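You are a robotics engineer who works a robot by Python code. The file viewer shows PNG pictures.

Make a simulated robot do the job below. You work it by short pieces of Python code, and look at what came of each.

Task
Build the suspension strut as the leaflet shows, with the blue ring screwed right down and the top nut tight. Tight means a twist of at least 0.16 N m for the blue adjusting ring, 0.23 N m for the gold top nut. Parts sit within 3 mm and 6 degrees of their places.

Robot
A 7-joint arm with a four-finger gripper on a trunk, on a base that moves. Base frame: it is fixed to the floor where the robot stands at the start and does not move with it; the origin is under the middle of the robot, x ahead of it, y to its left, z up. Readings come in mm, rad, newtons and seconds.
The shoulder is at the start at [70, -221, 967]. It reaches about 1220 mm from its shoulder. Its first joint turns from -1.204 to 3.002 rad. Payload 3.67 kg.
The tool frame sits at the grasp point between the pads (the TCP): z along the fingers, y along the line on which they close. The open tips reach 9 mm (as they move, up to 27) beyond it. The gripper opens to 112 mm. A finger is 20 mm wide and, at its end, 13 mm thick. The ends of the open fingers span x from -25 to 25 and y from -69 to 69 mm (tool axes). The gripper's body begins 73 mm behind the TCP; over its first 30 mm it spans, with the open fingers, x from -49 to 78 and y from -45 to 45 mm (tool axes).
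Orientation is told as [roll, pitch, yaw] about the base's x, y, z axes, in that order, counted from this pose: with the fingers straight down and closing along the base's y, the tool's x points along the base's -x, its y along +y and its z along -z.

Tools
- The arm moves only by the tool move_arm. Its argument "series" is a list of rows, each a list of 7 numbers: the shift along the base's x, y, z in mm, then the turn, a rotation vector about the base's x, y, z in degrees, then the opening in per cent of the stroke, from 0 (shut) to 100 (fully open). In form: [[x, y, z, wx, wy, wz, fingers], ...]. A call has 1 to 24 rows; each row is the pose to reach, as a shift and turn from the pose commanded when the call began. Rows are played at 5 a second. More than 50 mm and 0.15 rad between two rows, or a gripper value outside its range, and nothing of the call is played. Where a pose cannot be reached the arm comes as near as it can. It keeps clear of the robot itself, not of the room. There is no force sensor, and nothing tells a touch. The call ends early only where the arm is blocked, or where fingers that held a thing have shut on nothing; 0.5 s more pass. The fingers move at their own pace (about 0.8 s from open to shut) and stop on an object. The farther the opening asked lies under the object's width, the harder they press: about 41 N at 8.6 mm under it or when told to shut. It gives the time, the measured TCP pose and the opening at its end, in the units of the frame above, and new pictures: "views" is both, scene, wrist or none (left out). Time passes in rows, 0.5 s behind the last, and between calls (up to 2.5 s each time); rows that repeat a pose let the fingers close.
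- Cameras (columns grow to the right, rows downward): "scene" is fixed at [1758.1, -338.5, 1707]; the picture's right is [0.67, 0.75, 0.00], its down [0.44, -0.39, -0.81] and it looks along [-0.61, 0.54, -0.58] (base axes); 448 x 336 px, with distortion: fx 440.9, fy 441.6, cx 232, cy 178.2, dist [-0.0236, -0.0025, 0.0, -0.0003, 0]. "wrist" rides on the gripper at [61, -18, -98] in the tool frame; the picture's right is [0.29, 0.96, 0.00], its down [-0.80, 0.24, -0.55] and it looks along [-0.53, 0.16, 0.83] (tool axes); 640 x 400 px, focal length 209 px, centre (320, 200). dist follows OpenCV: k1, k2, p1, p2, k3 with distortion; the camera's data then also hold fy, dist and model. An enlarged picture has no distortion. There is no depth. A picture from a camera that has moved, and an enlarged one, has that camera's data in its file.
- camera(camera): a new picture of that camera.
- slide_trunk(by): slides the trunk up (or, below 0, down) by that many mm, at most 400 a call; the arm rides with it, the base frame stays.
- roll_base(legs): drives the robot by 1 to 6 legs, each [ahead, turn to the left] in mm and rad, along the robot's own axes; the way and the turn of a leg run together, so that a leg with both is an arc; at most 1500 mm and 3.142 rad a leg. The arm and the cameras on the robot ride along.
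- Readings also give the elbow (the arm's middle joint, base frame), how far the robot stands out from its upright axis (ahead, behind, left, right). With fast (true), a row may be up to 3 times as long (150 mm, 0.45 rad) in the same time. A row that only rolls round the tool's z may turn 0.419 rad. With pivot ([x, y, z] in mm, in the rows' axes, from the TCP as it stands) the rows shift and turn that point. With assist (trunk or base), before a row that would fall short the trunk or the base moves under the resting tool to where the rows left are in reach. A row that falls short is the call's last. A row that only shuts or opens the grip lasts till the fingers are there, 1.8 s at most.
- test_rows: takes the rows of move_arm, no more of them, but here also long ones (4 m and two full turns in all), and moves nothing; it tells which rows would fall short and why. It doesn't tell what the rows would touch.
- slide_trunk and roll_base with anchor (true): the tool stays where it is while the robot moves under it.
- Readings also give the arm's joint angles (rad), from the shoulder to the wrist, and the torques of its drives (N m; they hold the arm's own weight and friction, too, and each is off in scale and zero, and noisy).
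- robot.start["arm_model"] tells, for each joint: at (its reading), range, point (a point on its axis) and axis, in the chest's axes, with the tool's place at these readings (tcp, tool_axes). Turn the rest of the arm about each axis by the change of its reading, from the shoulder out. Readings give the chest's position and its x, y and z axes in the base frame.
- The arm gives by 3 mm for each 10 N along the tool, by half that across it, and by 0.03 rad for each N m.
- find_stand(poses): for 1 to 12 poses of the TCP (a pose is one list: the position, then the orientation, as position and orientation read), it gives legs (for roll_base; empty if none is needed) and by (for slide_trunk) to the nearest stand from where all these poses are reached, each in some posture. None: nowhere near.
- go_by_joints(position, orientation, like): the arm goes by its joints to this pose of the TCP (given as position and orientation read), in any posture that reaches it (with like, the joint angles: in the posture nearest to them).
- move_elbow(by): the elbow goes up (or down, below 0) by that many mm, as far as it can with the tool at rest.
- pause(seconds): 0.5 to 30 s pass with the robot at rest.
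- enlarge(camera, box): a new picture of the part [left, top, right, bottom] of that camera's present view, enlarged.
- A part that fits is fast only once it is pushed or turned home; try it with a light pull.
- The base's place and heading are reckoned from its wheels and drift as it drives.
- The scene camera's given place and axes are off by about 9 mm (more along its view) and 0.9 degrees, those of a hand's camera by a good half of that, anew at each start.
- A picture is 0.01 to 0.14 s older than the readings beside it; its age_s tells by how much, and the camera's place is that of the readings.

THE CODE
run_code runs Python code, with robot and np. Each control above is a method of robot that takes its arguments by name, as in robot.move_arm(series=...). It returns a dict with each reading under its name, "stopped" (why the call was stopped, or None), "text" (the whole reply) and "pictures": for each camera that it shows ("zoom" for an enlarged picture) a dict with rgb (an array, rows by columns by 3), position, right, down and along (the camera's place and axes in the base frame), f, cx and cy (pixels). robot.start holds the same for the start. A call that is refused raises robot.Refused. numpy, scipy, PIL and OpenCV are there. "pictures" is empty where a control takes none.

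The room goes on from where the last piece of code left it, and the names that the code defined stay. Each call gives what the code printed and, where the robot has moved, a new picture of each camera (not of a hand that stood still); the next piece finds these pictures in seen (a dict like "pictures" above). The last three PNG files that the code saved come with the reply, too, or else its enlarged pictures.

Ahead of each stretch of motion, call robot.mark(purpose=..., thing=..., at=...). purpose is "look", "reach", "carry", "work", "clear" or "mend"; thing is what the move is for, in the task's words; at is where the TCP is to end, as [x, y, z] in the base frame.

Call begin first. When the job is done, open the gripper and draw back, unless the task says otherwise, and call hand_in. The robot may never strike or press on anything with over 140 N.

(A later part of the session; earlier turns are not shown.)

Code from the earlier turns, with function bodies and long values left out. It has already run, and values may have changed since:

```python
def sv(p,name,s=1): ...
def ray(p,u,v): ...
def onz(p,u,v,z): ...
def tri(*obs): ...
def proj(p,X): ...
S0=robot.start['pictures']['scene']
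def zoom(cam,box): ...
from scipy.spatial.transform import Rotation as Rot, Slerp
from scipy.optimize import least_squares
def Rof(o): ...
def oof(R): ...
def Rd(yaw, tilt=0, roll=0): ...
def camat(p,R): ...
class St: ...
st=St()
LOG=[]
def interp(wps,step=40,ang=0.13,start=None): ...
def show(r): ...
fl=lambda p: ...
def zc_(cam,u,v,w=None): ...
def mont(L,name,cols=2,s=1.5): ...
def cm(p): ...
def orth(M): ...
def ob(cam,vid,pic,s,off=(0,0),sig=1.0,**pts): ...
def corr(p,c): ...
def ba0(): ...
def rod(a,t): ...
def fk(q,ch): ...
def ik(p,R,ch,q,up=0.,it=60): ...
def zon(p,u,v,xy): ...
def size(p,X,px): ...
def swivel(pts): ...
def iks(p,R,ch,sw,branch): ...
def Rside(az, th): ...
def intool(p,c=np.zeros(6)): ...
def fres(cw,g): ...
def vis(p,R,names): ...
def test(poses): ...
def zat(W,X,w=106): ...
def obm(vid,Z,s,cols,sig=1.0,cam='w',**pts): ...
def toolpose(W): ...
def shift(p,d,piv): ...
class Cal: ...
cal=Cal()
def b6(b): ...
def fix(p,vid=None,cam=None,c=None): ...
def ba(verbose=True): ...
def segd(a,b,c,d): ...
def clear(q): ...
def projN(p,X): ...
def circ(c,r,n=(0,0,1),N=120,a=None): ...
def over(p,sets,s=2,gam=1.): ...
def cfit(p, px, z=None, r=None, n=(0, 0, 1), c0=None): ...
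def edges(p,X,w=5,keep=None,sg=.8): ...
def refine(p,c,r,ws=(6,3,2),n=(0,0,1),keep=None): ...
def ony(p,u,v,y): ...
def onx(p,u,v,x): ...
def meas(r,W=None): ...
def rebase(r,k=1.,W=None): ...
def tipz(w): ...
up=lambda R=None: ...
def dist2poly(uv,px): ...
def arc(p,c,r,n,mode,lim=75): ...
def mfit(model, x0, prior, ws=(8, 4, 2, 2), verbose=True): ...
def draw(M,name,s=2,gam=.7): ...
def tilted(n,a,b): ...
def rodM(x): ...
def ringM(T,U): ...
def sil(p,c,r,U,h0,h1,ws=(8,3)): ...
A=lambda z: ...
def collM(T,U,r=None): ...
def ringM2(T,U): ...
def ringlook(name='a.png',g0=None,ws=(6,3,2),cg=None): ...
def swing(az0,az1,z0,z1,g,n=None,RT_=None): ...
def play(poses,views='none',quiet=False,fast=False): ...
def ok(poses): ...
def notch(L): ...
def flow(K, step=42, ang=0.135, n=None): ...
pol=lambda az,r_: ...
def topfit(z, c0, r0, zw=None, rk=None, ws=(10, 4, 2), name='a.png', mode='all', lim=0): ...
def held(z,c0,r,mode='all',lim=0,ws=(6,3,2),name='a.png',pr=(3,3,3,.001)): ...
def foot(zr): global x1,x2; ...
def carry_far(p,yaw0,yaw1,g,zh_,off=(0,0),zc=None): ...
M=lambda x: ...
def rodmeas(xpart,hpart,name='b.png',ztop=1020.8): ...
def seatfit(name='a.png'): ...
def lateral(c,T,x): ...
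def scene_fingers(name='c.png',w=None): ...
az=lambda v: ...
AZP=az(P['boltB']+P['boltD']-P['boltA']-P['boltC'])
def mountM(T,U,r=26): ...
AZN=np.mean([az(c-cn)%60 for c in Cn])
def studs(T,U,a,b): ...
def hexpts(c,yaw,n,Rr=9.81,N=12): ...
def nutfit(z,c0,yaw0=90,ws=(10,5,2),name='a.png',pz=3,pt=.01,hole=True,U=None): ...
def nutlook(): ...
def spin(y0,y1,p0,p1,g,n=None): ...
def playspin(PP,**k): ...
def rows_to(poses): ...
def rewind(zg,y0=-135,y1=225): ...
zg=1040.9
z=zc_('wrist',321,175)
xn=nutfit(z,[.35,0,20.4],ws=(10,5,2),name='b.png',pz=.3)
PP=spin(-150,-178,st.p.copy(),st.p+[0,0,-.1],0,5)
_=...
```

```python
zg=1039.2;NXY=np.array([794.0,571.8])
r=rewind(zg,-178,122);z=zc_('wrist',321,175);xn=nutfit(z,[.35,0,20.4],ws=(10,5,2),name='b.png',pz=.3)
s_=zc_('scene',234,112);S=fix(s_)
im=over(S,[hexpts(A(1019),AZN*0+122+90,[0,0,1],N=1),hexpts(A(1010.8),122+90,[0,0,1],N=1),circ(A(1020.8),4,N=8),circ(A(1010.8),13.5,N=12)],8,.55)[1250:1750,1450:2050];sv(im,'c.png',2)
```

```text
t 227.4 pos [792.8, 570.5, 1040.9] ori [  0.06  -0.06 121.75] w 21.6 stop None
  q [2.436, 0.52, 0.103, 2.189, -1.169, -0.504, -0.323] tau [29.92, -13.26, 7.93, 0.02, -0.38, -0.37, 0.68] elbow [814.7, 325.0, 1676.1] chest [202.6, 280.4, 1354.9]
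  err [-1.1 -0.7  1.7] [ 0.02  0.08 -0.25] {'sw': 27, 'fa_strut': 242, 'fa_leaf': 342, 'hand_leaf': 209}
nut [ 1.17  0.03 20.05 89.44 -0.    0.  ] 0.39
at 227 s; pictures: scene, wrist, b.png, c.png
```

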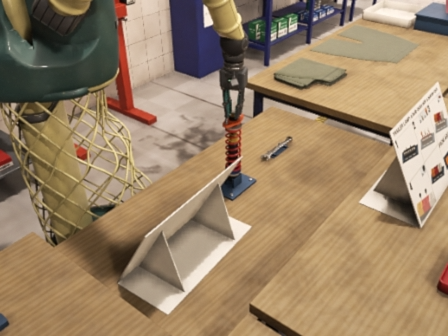

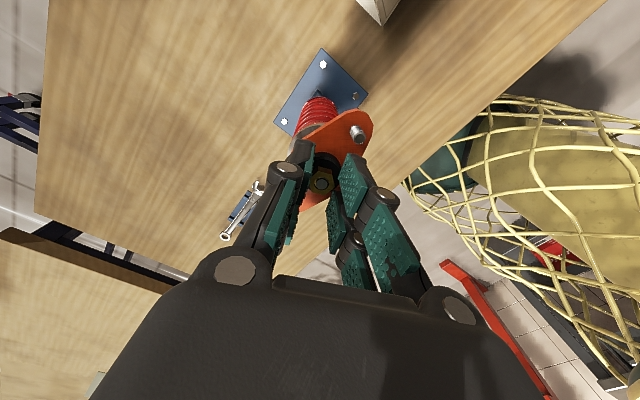

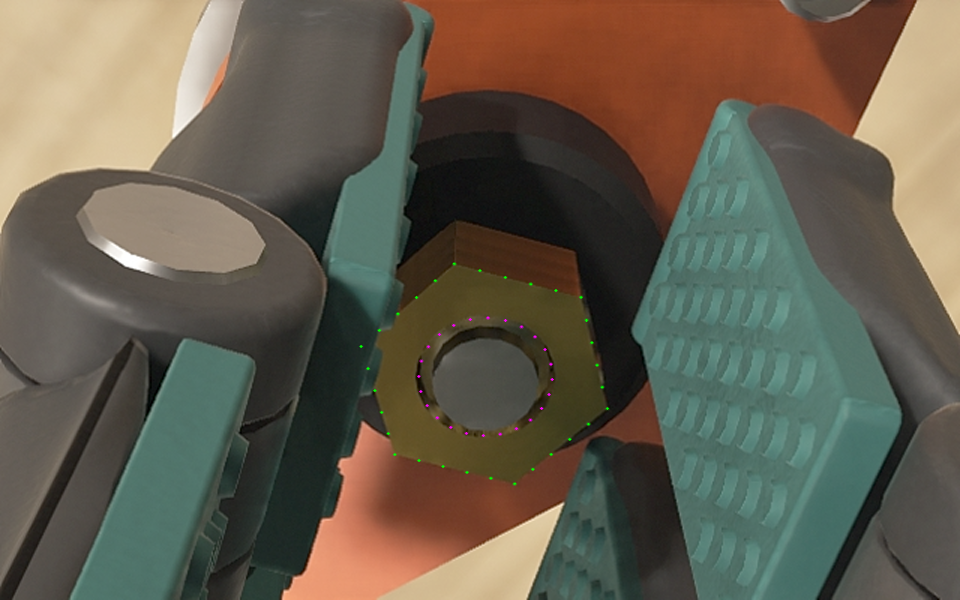

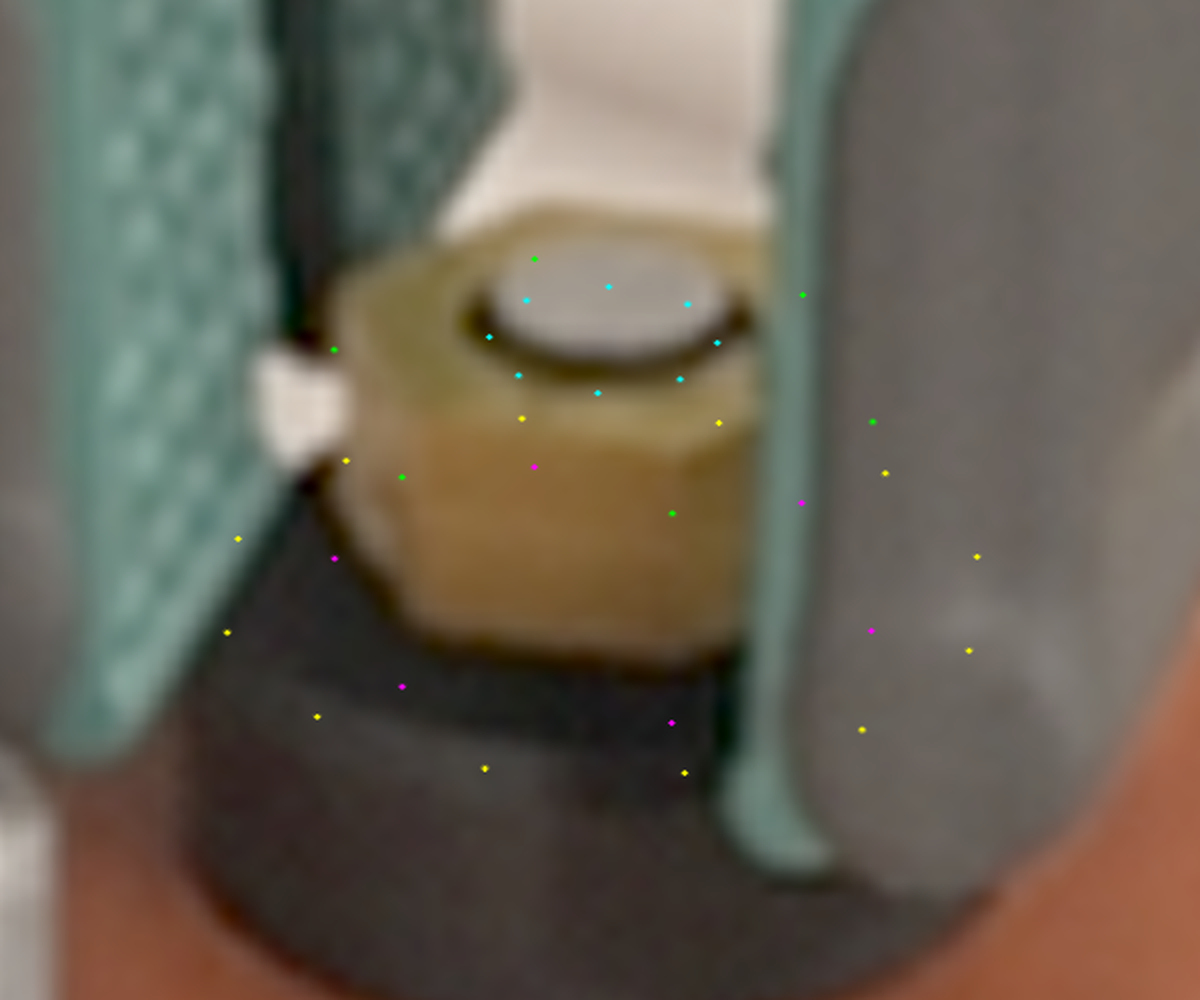

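```python
p0=st.p+.8*(st.R@[xn[0]-.35,xn[1],0]);y=122;pre=[(p0,st.R,19),(p0,st.R,0)]
def tight(r):
    lag=np.degrees(Rot.from_matrix(Rof(r['orientation'])@st.R.T).as_rotvec()[2]);print('   yaw',y,'tau7',r['joint torques'][6],'lag %.2f'%lag,'w',r['grip_width'])
    return r['joint torques'][6]>.72 or lag>.55 or r['grip_width']>14.3
for dy in(110,45,35,35,35,35):
    p1=np.r_[p0[:2]+.4*(np.array([793.7,571.1])-p0[:2]),p0[2]-dy/240]
    r=playspin(pre+spin(y,y-dy,p0,p1,0,int(np.ceil(dy/12))),quiet=True);pre=[];y-=dy;p0=p1
    if tight(r):break
show(r);_=nutlook()
```

```text
yaw 12 tau7 0.51 lag -0.48 w 13.8
   yaw -33 tau7 0.53 lag -0.12 w 13.8
   yaw -68 tau7 0.6 lag -0.07 w 13.8
   yaw -103 tau7 0.61 lag -0.08 w 13.8
   yaw -138 tau7 0.61 lag -0.08 w 13.8
   yaw -173 tau7 0.69 lag 0.20 w 13.8
t 235.6 pos [794.7, 569.8, 1038.4] ori [   0.     -0.11 -172.8 ] w 13.8 stop None
  q [2.351, -0.178, -0.335, 2.187, 1.052, -0.419, 2.841] tau [33.36, -1.28, -6.0, -3.03, 0.07, 0.22, 0.69] elbow [579.8, 574.3, 1690.4] chest [201.0, 280.6, 1355.1]
cam err [ 0.05 -0.41  1.43] z 1038.8994852105209 nut bottom 1010.3994852105209
at 236 s; pictures: scene, wrist, a.png, c.png
```

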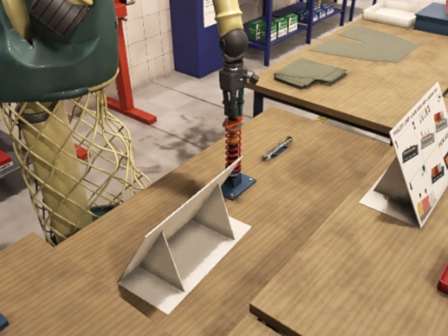

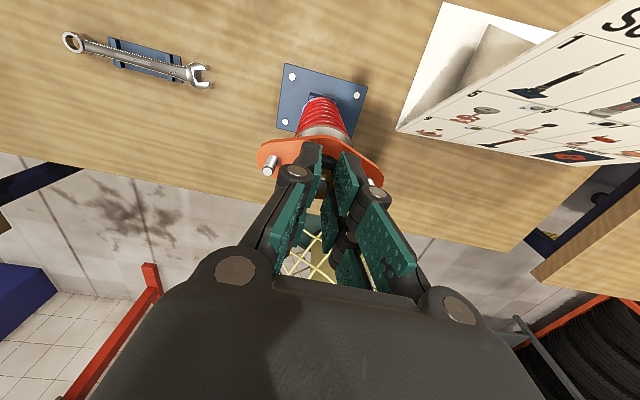

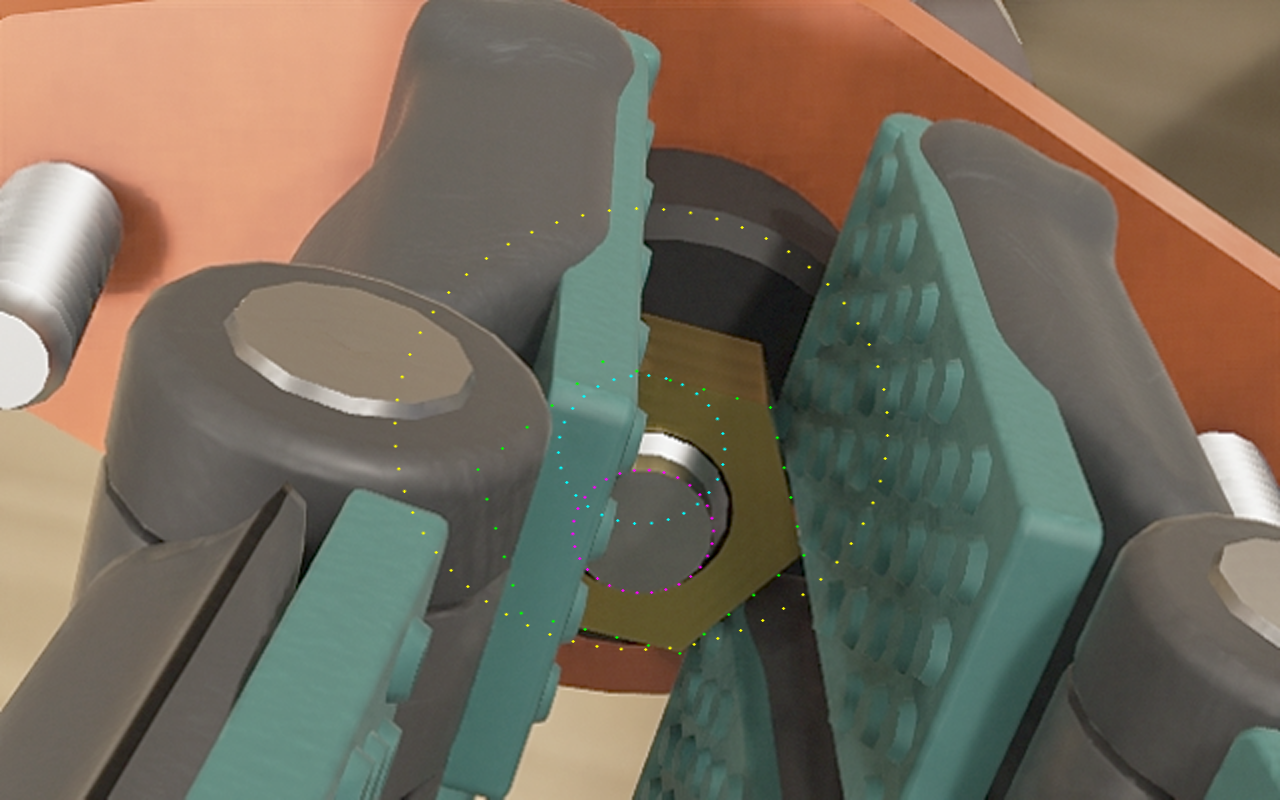

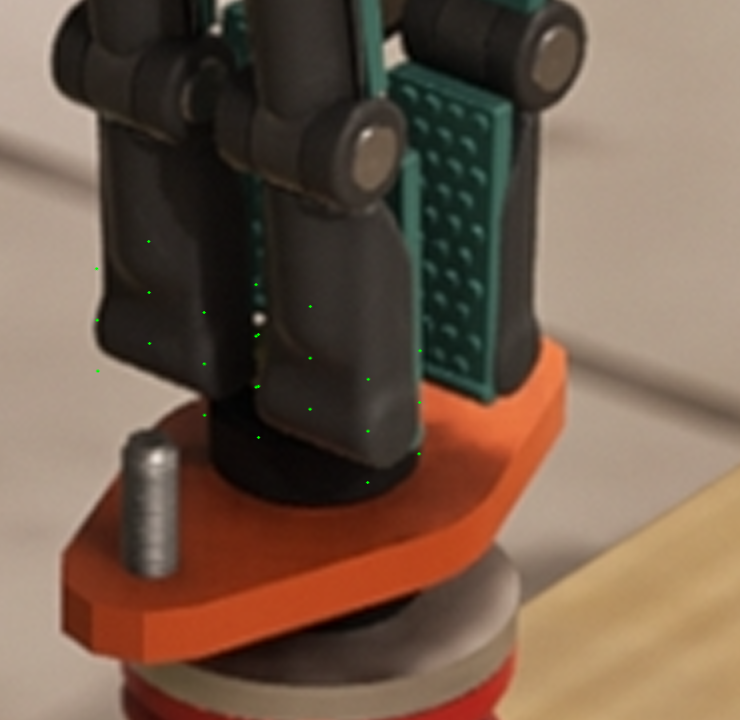

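```python
zg=1038.0;q=np.r_[st.p[:2],zg];up_=q+[0,0,9];e=np.array([793.7,571.0,zg+9]);y=-53
r=playspin([(q,st.R,st.g),(q,st.R,19),(up_,st.R,19)]+spin(-173,y,up_,e,19,7)+[(e-[0,0,4.5],Rd(y),19),(e-[0,0,9],Rd(y),19)])
z=zc_('wrist',321,175);xn=nutfit(z,[.35,0,20.4],ws=(10,5,2),name='b.png',pz=.3,hole=False)
if np.hypot(xn[0]-.35,xn[1])<2.2 and abs(xn[3]-90)<5:
    p0=st.p+.8*(st.R@[xn[0]-.35,xn[1],0]);pre=[(p0,st.R,19),(p0,st.R,0)]
    for dy in(32,15,15,15):
        p1=p0-[0,0,dy/240]
        r=playspin(pre+spin(y,y-dy,p0,p1,0,int(np.ceil(dy/6))),quiet=True);pre=[];y-=dy;p0=p1
        if tight(r):break
    show(r);_=nutlook()
```

```text
t 238.5 pos [794.7, 569.3, 1038.1] ori [ -0.06   0.06 -53.  ] w 21.5 stop None
  q [2.421, 0.098, -0.159, 2.19, 0.148, -0.229, 1.557] tau [31.47, -4.78, 0.5, -0.87, -0.33, -0.53, 0.58] elbow [680.8, 481.4, 1721.0] chest [202.7, 281.1, 1356.4]
  err [ 1.  -1.7  0.1] [0.01 0.08 0.  ] {'sw': -2, 'fa_strut': 240, 'fa_leaf': 339, 'hand_leaf': 207}
nut [ 0.65 -0.05 19.93 74.3  -0.   -0.  ] 0.03
at 239 s; pictures: scene, wrist, b.png
```

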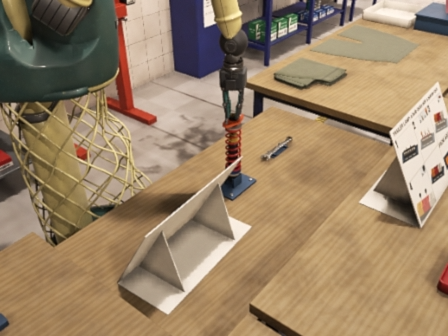

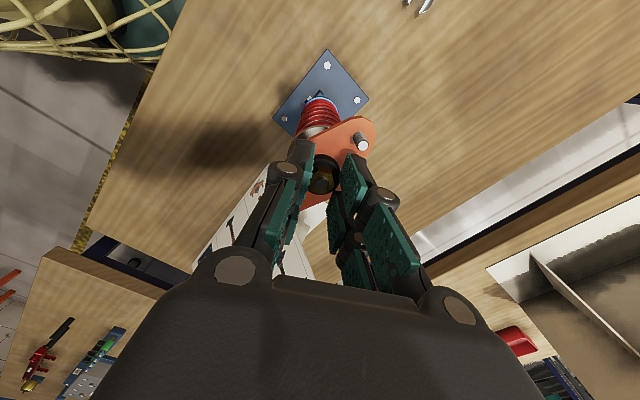

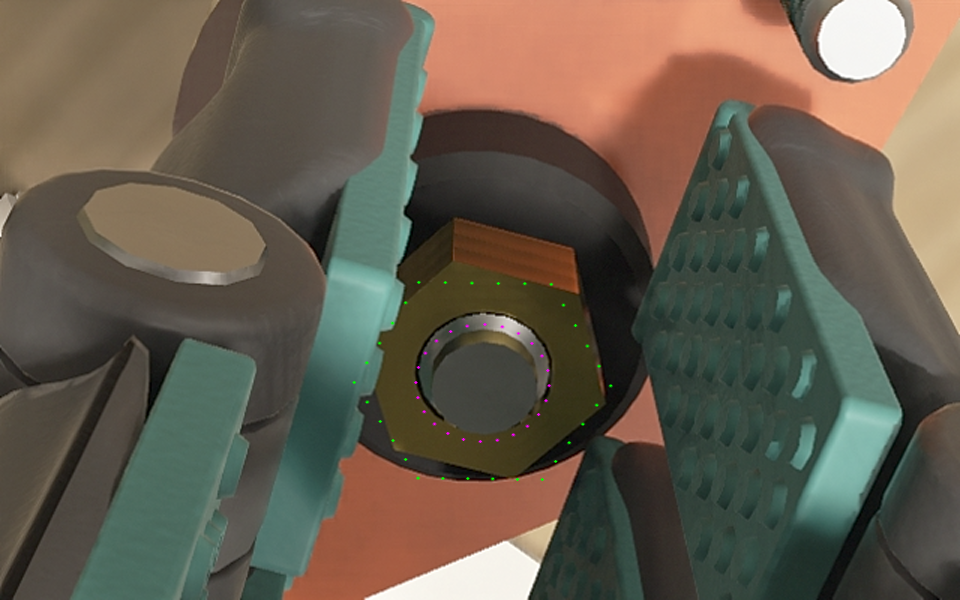

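```python
xn=nutfit(z,[1.6,-.2,20.2],ws=(4,3,2),name='b.png',pz=.3)
if np.hypot(xn[0]-.35,xn[1])<2.2 and abs(xn[3]-90)<5:
    p0=st.p+.8*(st.R@[xn[0]-.35,xn[1],0]);pre=[(p0,st.R,19),(p0,st.R,0)]
    for dy in(32,15,15,15):
        p1=p0-[0,0,dy/240]
        r=playspin(pre+spin(y,y-dy,p0,p1,0,int(np.ceil(dy/6))),quiet=True);pre=[];y-=dy;p0=p1
        if tight(r):break
    show(r);_=nutlook()
```

```text
nut [ 1.03 -0.03 20.92 89.38  0.    0.  ] 0.21
   yaw -85 tau7 0.76 lag 0.37 w 13.7
t 240.7 pos [794.9, 569.3, 1038.2] ori [  0.06   0.06 -84.63] w 13.7 stop None
  q [2.409, 0.042, -0.19, 2.189, 0.407, -0.243, 1.869] tau [31.08, -2.98, 2.02, -1.53, -0.14, -0.6, 0.76] elbow [661.4, 503.4, 1719.7] chest [202.4, 282.0, 1355.2]
cam err [-0.25 -0.93  0.02] z 1038.0446426568624 nut bottom 1009.5446426568624
at 241 s; pictures: scene, wrist, b.png, a.png, c.png
```

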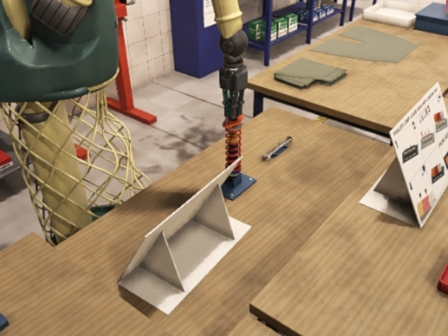

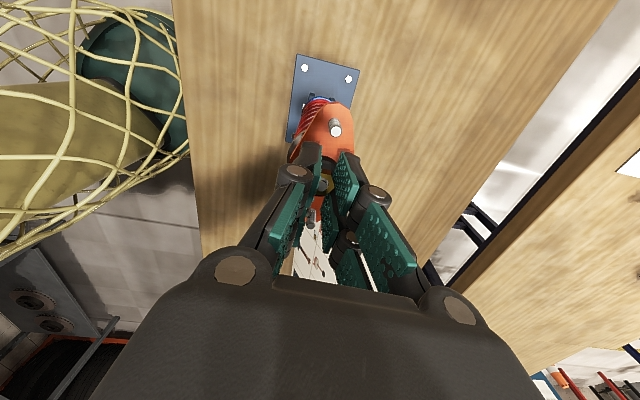

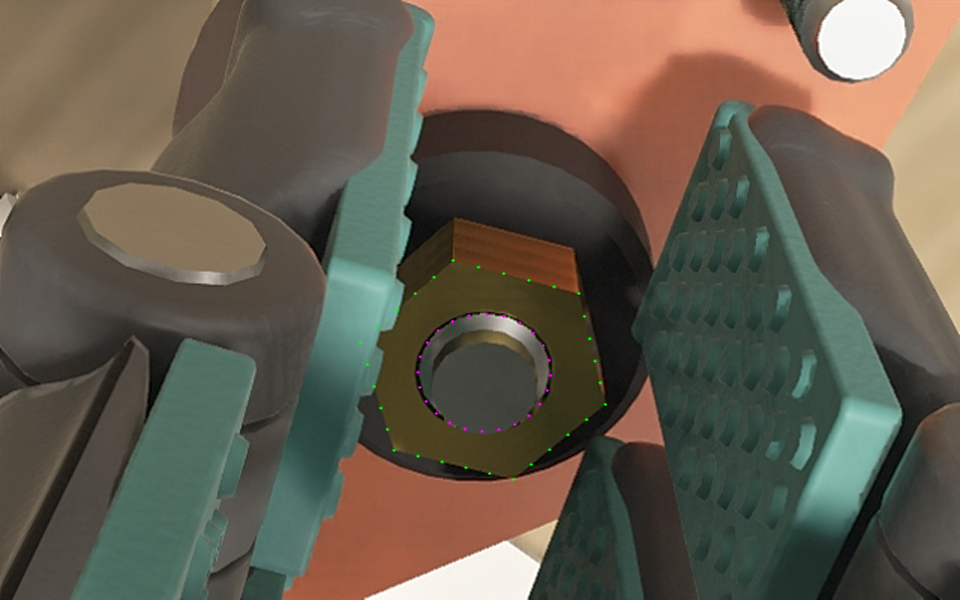

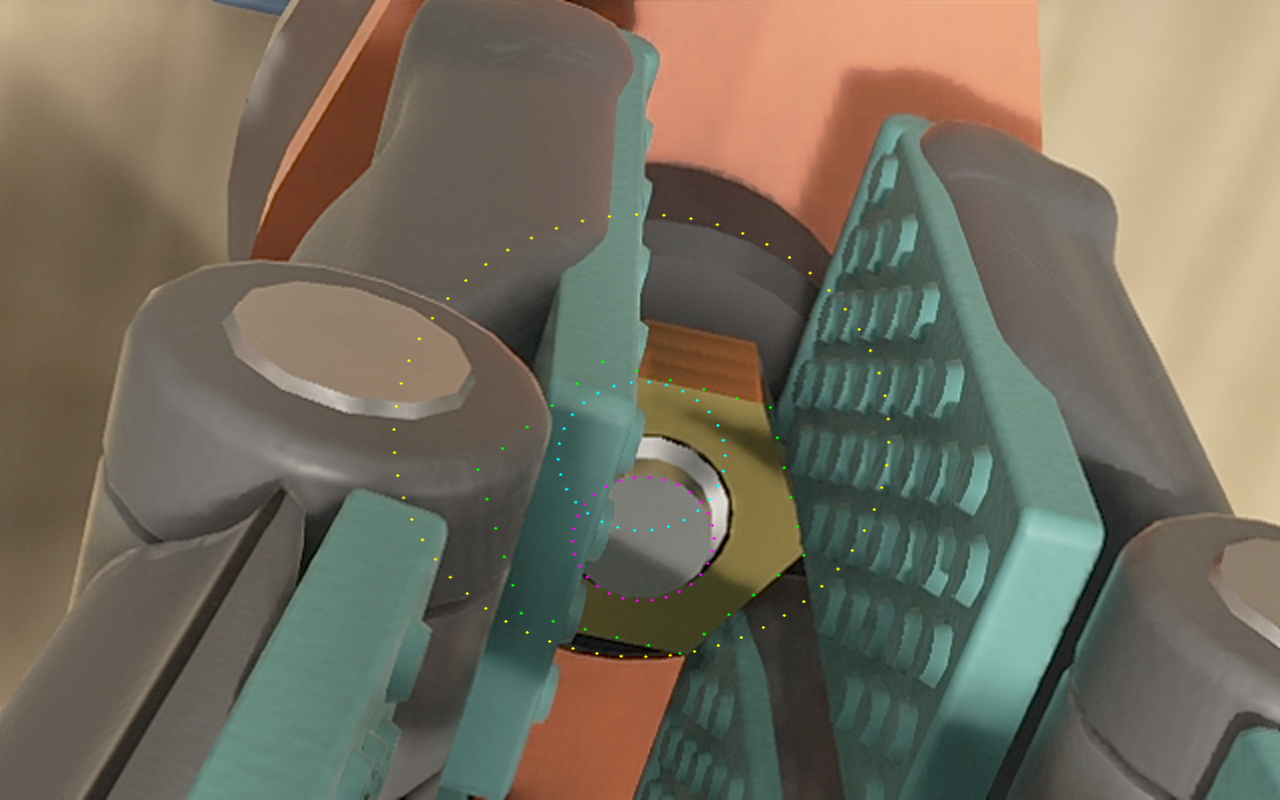

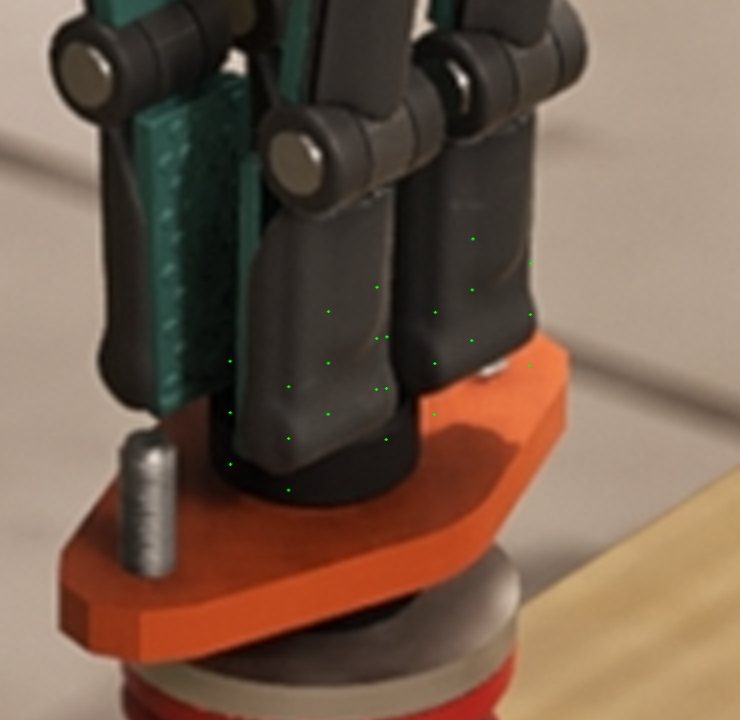

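```python
t7=np.array([l['joint torques'][6] for l in LOG if abs(l['orientation'][1])<.05][:-8]);print('baseline',t7.mean(),t7.std(),len(t7))
c=robot.camera(camera='wrist');print(c.keys(),c.get('joint torques'))
def mountyaw(g=None,name='a.png'):
    zr=zoom('wrist',[220,105,440,242]);T=intool(zr,cal.cw);pw,Rw=toolpose(zr);U=up(Rw);g=AZP if g is None else g
    def M(x):
        d=np.array([np.cos(np.radians(x[3])),np.sin(np.radians(x[3])),0]);return [(T,Rw.T@(x[:3]+s*38*d-pw),2.85,U,'all',0) for s in(1,-1)]
    x=mfit(M,[*A(1018.7),g],[3,3,1,5],ws=(6,4,2,1.5));draw(M(x),name,2);return x
xm=mountyaw()
```

```text
baseline 0.5256140350877193 0.11124522530829585 57
dict_keys(['stopped', 'text', 'taken', 'pictures']) None
fit [ 793.65  570.36 1018.2    99.29] med px 0.39 [120, 90]
at 241 s; pictures: a.png
```

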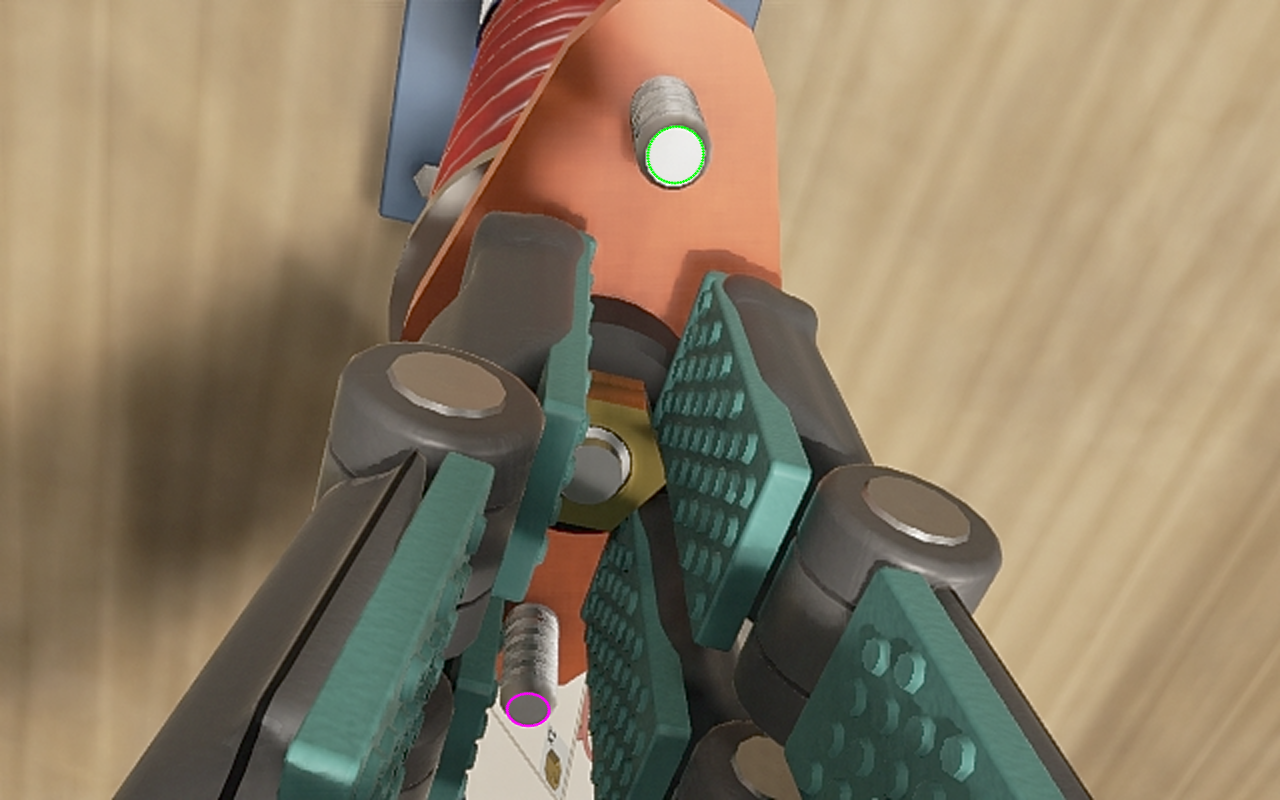

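```python
def nutang(name='b.png',g=87):
    z=zc_('wrist',321,175);T=intool(z,cal.cw);x=np.array([.35,0,g]);k0=(np.arange(72)%12>1)&(np.arange(72)%12<11)
    for w in(6,4,2):
        X=hexpts([x[0],x[1],20.6],x[2],[0,0,-1]);uv=projN(T,X);side=np.arange(72)//12;cen=np.array([X[side==i].mean(0) for i in range(6)]);sel=np.isin(side,[cen[:,0].argmax(),cen[:,0].argmin()])
        e=edges(T,X,w,k0&sel&(uv[:,0]>325-(uv[:,1]-185)*.24))
        x=least_squares(lambda v:np.r_[dist2poly(projN(T,hexpts([v[0],v[1],20.6],v[2],[0,0,-1])),e),v[1]*3],x,loss='soft_l1').x
    sv(over(T,[hexpts([x[0],x[1],20.6],x[2],[0,0,-1],N=5)],1.5,.6),name);Rw=toolpose(z)[1];a=az(Rw@[np.cos(np.radians(x[2])),np.sin(np.radians(x[2])),0]);print('nut in hand',x,'world corner az %.1f'%a);return x[2]
ga=nutang()
r=playspin(spin(y,y-4,st.p.copy(),st.p.copy(),0,3),quiet=True);y-=4;tight(r);xm=mountyaw(xm[3]);ga=nutang(g=ga-2)
```

```text
nut in hand [ 0.03  0.   87.35] world corner az 8.1
   yaw -89 tau7 0.8 lag 0.76 w 14.0
fit [ 794.64  570.04 1018.26   98.66] med px 0.37 [120, 89]
nut in hand [ 0.01 -0.   85.21] world corner az 6.7
at 242 s; pictures: scene, wrist, a.png, b.png
```

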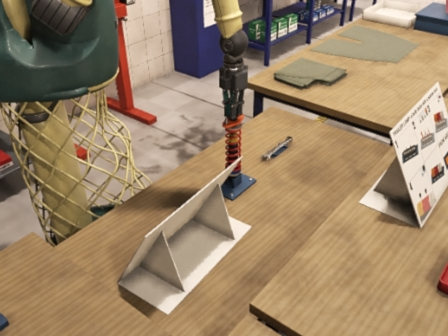

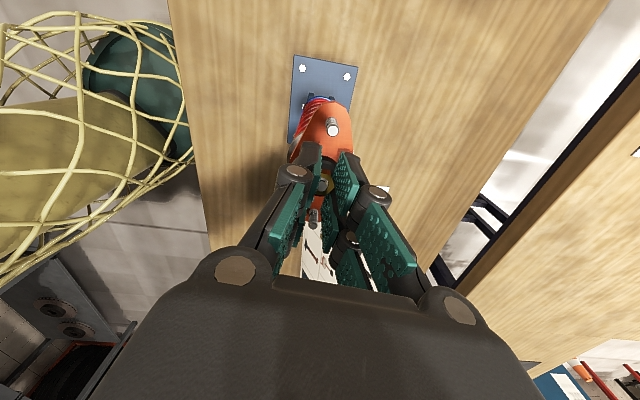

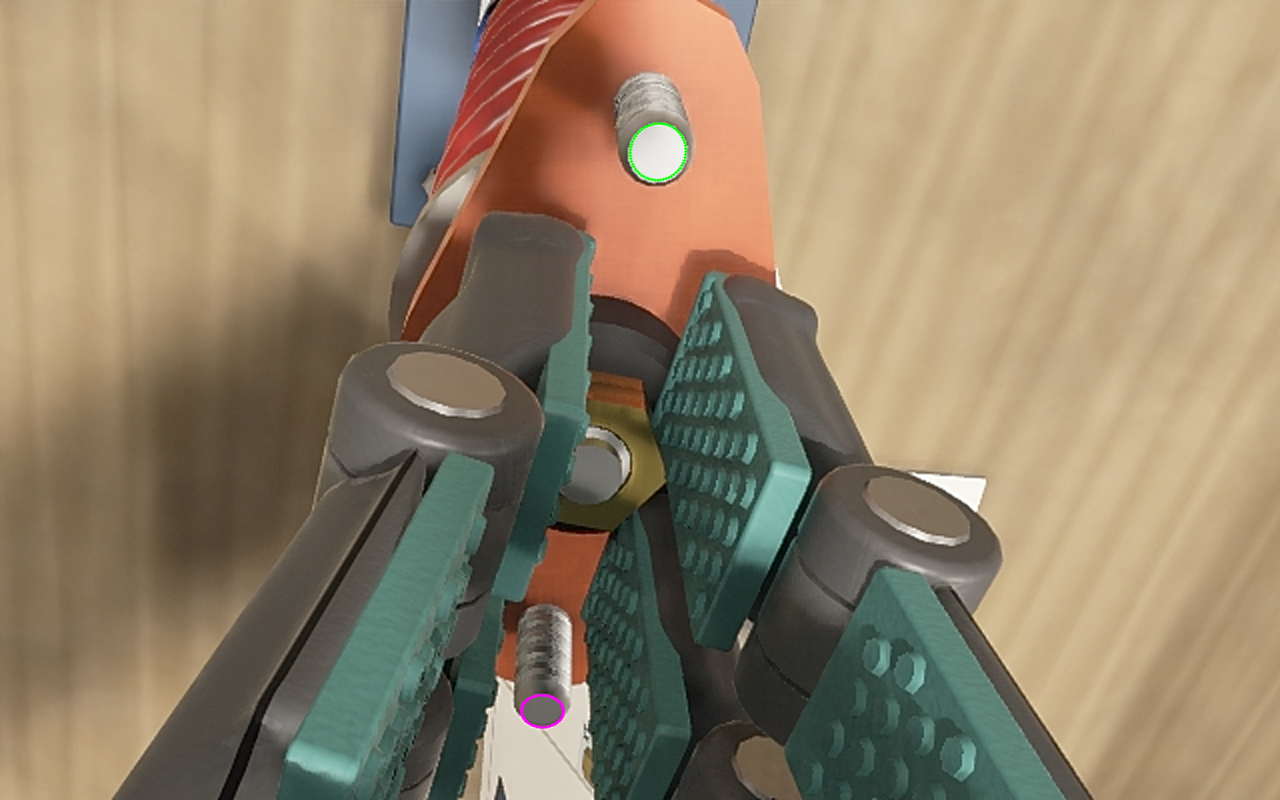

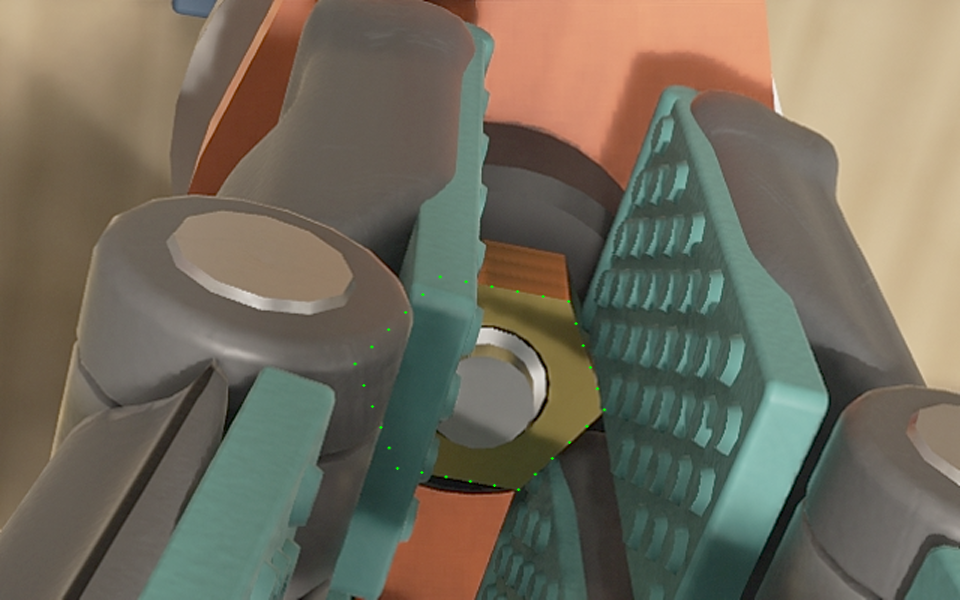

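```python
r=playspin(spin(y,y-6,st.p.copy(),st.p.copy(),0,4),quiet=True);y-=6;tight(r);xm=mountyaw(xm[3]);ga=nutang(g=ga-4);print(np.degrees(Rot.from_matrix(toolpose(zc_('wrist',321,175))[1]@st.R.T).as_rotvec()))
```

```text
yaw -95 tau7 0.8 lag 0.63 w 14.3
fit [ 793.76  570.13 1018.97   98.03] med px 0.41 [111, 87]
nut in hand [-0.01  0.   80.65] world corner az 5.0
[-0.04 -0.05  0.69]
at 243 s; pictures: scene, wrist, a.png, b.png
```

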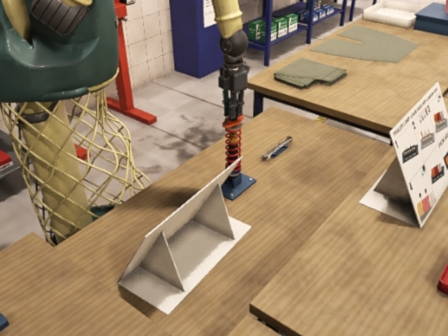

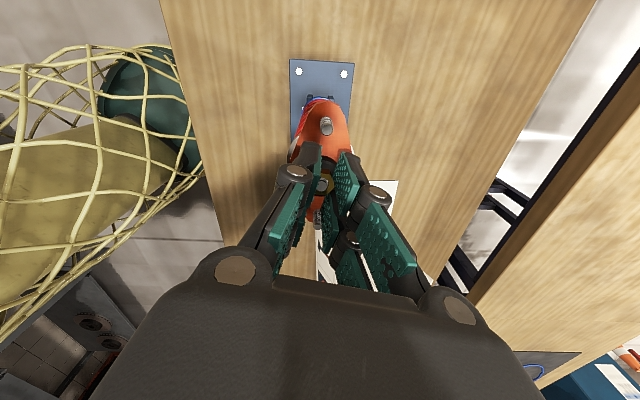

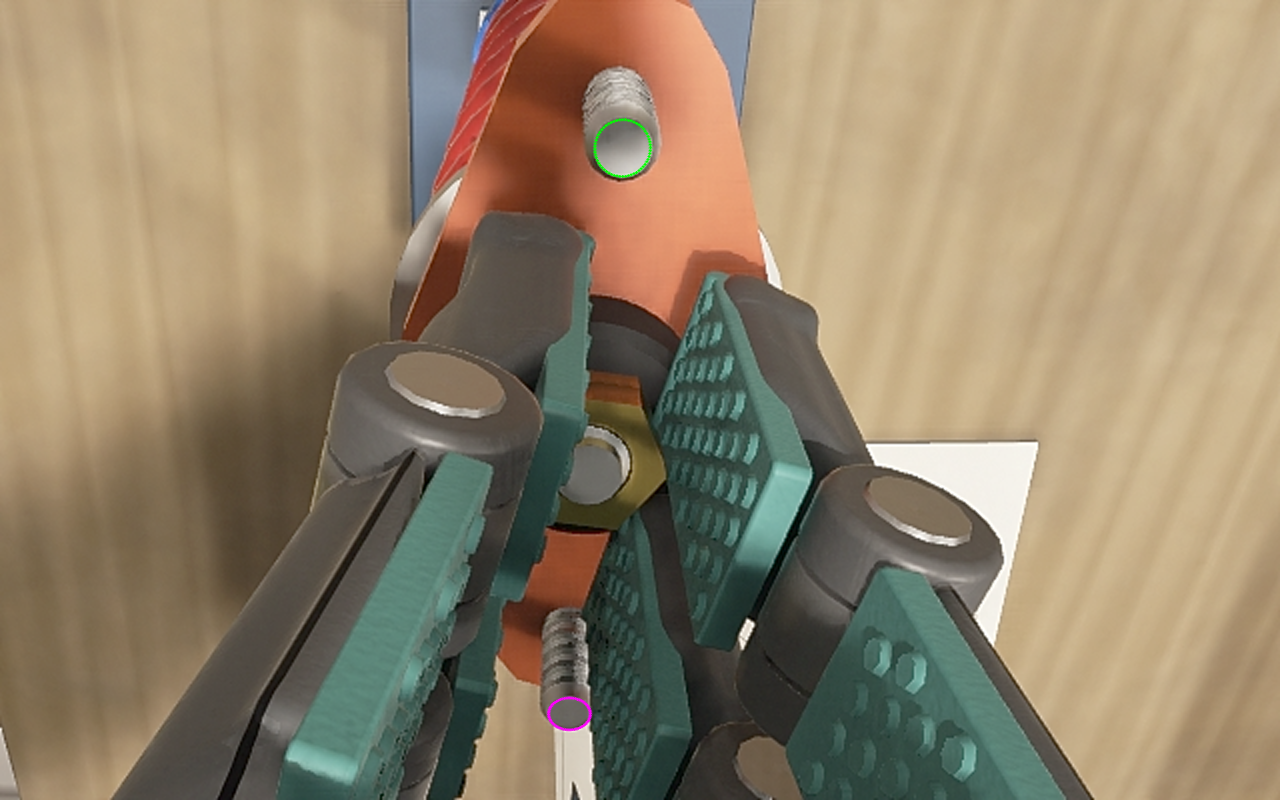

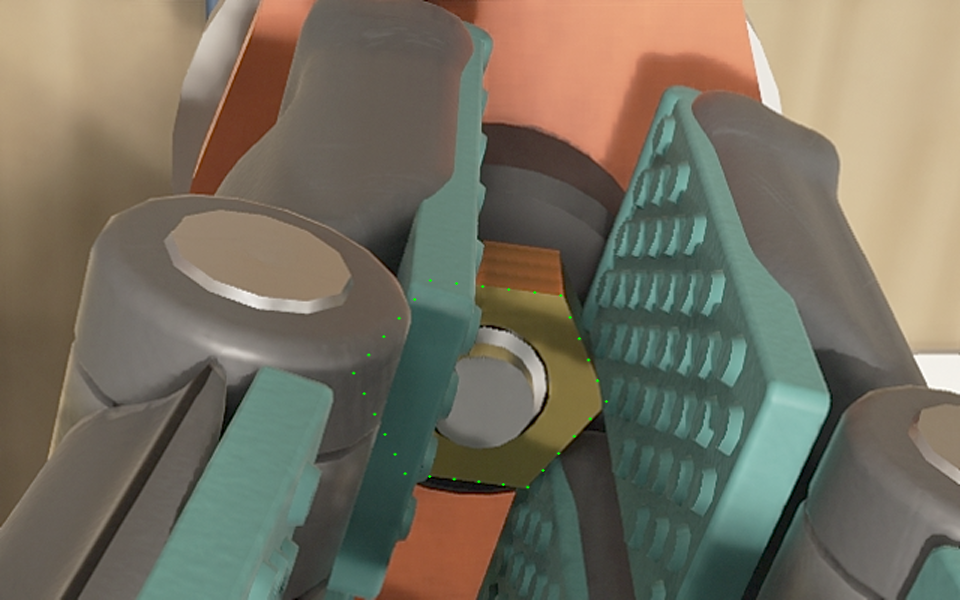

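```python
r=playspin(spin(y,y-10,st.p.copy(),st.p.copy(),0,4),quiet=True);y-=10;tight(r);print(r['joint torques']);ga=nutang(g=ga-8);print(np.degrees(Rot.from_matrix(toolpose(zc_('wrist',321,175))[1]@st.R.T).as_rotvec()));xm=mountyaw(xm[3]-.5)
```

```text
yaw -105 tau7 0.86 lag 0.72 w 14.9
[31.55, -4.03, -0.57, -0.89, 0.08, -0.81, 0.86]
nut in hand [-0.05 -0.   75.79] world corner az -0.1
[-0.29 -0.03  0.68]
fit [ 792.99  571.02 1021.64   96.95] med px 0.25 [112, 104]
at 244 s; pictures: scene, wrist, b.png, a.png
```

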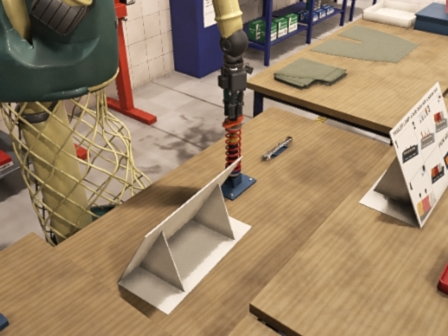

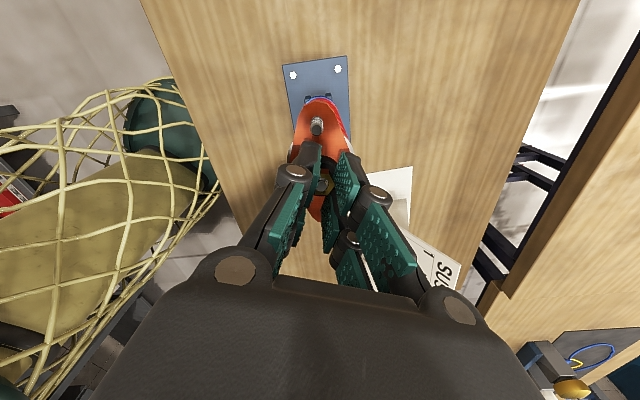

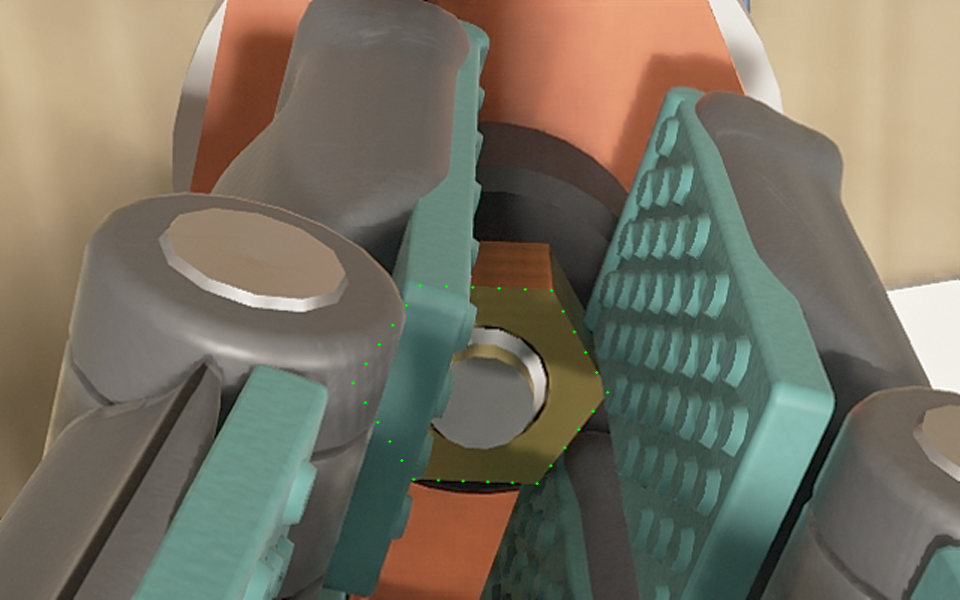

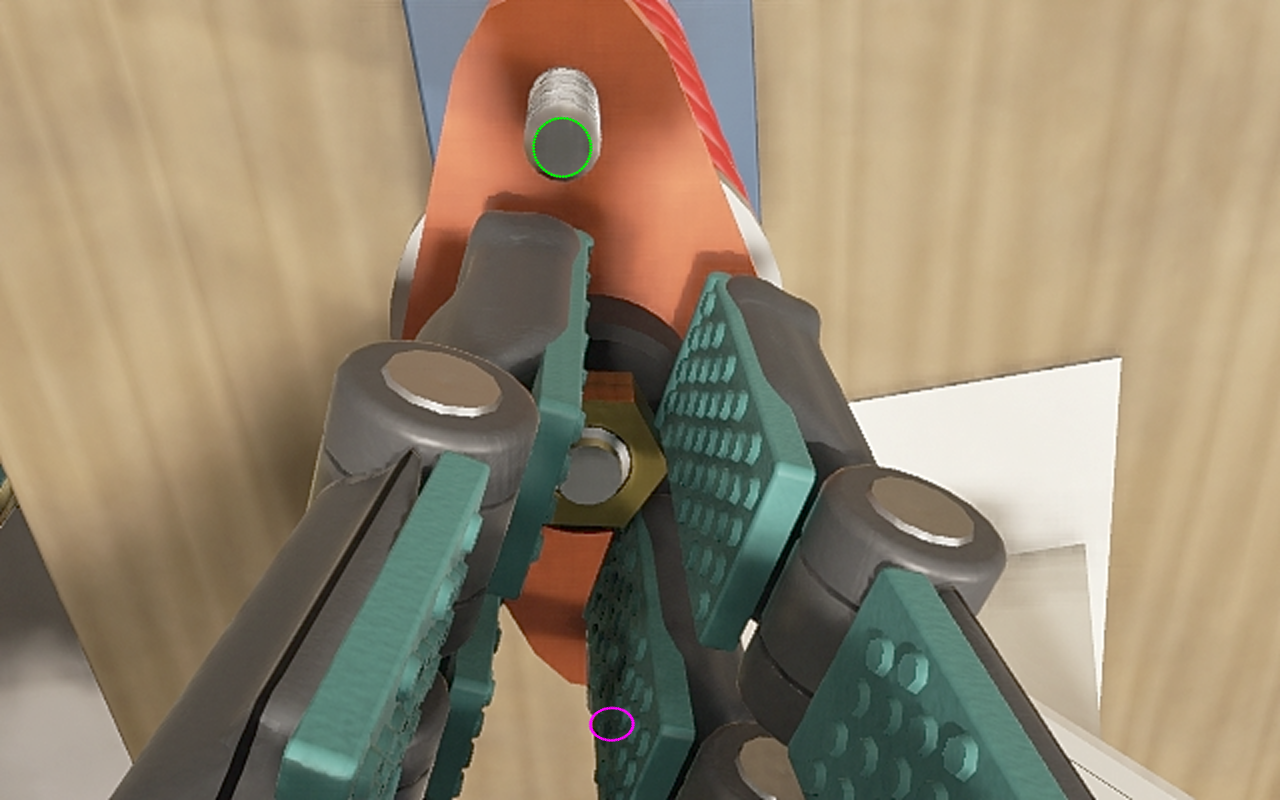

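```python
p=st.p.copy();e=p+[-10,-5,150]
robot.mark(purpose='clear',thing='gold top nut',at=list(e))
r=play([(p,st.R,19),(p+[0,0,12],st.R,19),(p+[0,0,40],st.R,30),(p+[-3,-1.5,80],st.R,60),(p+[-7,-3.5,120],st.R,90),(e,st.R,100)],'both');W=r['pictures']['wrist']
zr=zat(W,A(1005),130);T=intool(zr,cal.cw);pw,Rw=toolpose(zr);U=up(Rw)
def M(x):
    d=np.array([np.cos(np.radians(x[3])),np.sin(np.radians(x[3])),0]);return [(T,Rw.T@(x[:3]+s*38*d-pw),2.85,U,'all',0) for s in(1,-1)]
x=mfit(M,[*(A(1018.7)+[.5,.3,0]),97],[3,3,1,5],ws=(5,3,2,1.5));draw(M(x),'a.png',2)
xn=nutfit(zr,Rw.T@(np.r_[x[:2],1018.5]-pw),75,ws=(5,3,2),name=None,pz=.3);print('nut az',az(Rw@[np.cos(np.radians(xn[3])),np.sin(np.radians(xn[3])),0]))
a=zc_('scene',234,128);b=zc_('scene',234,172);mont([a,b],'b.png',1,2)
Sn=r['pictures']['scene'];sv(np.hstack([S0['rgb'],Sn['rgb']]),'c.png',1.8)
```

```text
t 245.7 pos [782.3, 565.8, 1189.5] ori [   0.      0.17 -105.14] w 112.2 stop None
  q [2.681, -0.148, -0.297, 2.231, 0.508, -0.555, 2.142] tau [25.25, 2.11, -3.67, -4.8, -0.59, -0.5, 0.47] elbow [520.4, 459.5, 1800.9] chest [201.6, 281.4, 1355.0]
  err [-1.05 -0.62  1.63] [ 0.17 -0.04 -0.14] {'sw': -15, 'fa_strut': 391, 'fa_leaf': 472, 'hand_leaf': 291}
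fit [ 793.52  571.05 1024.5    97.64] med px 0.41 [120, 78]
nut [  7.86  10.44 170.79  74.96  -0.    -0.  ] 0.23
nut az -0.09275814006491591
at 246 s; pictures: scene, wrist, a.png, b.png, c.png
```

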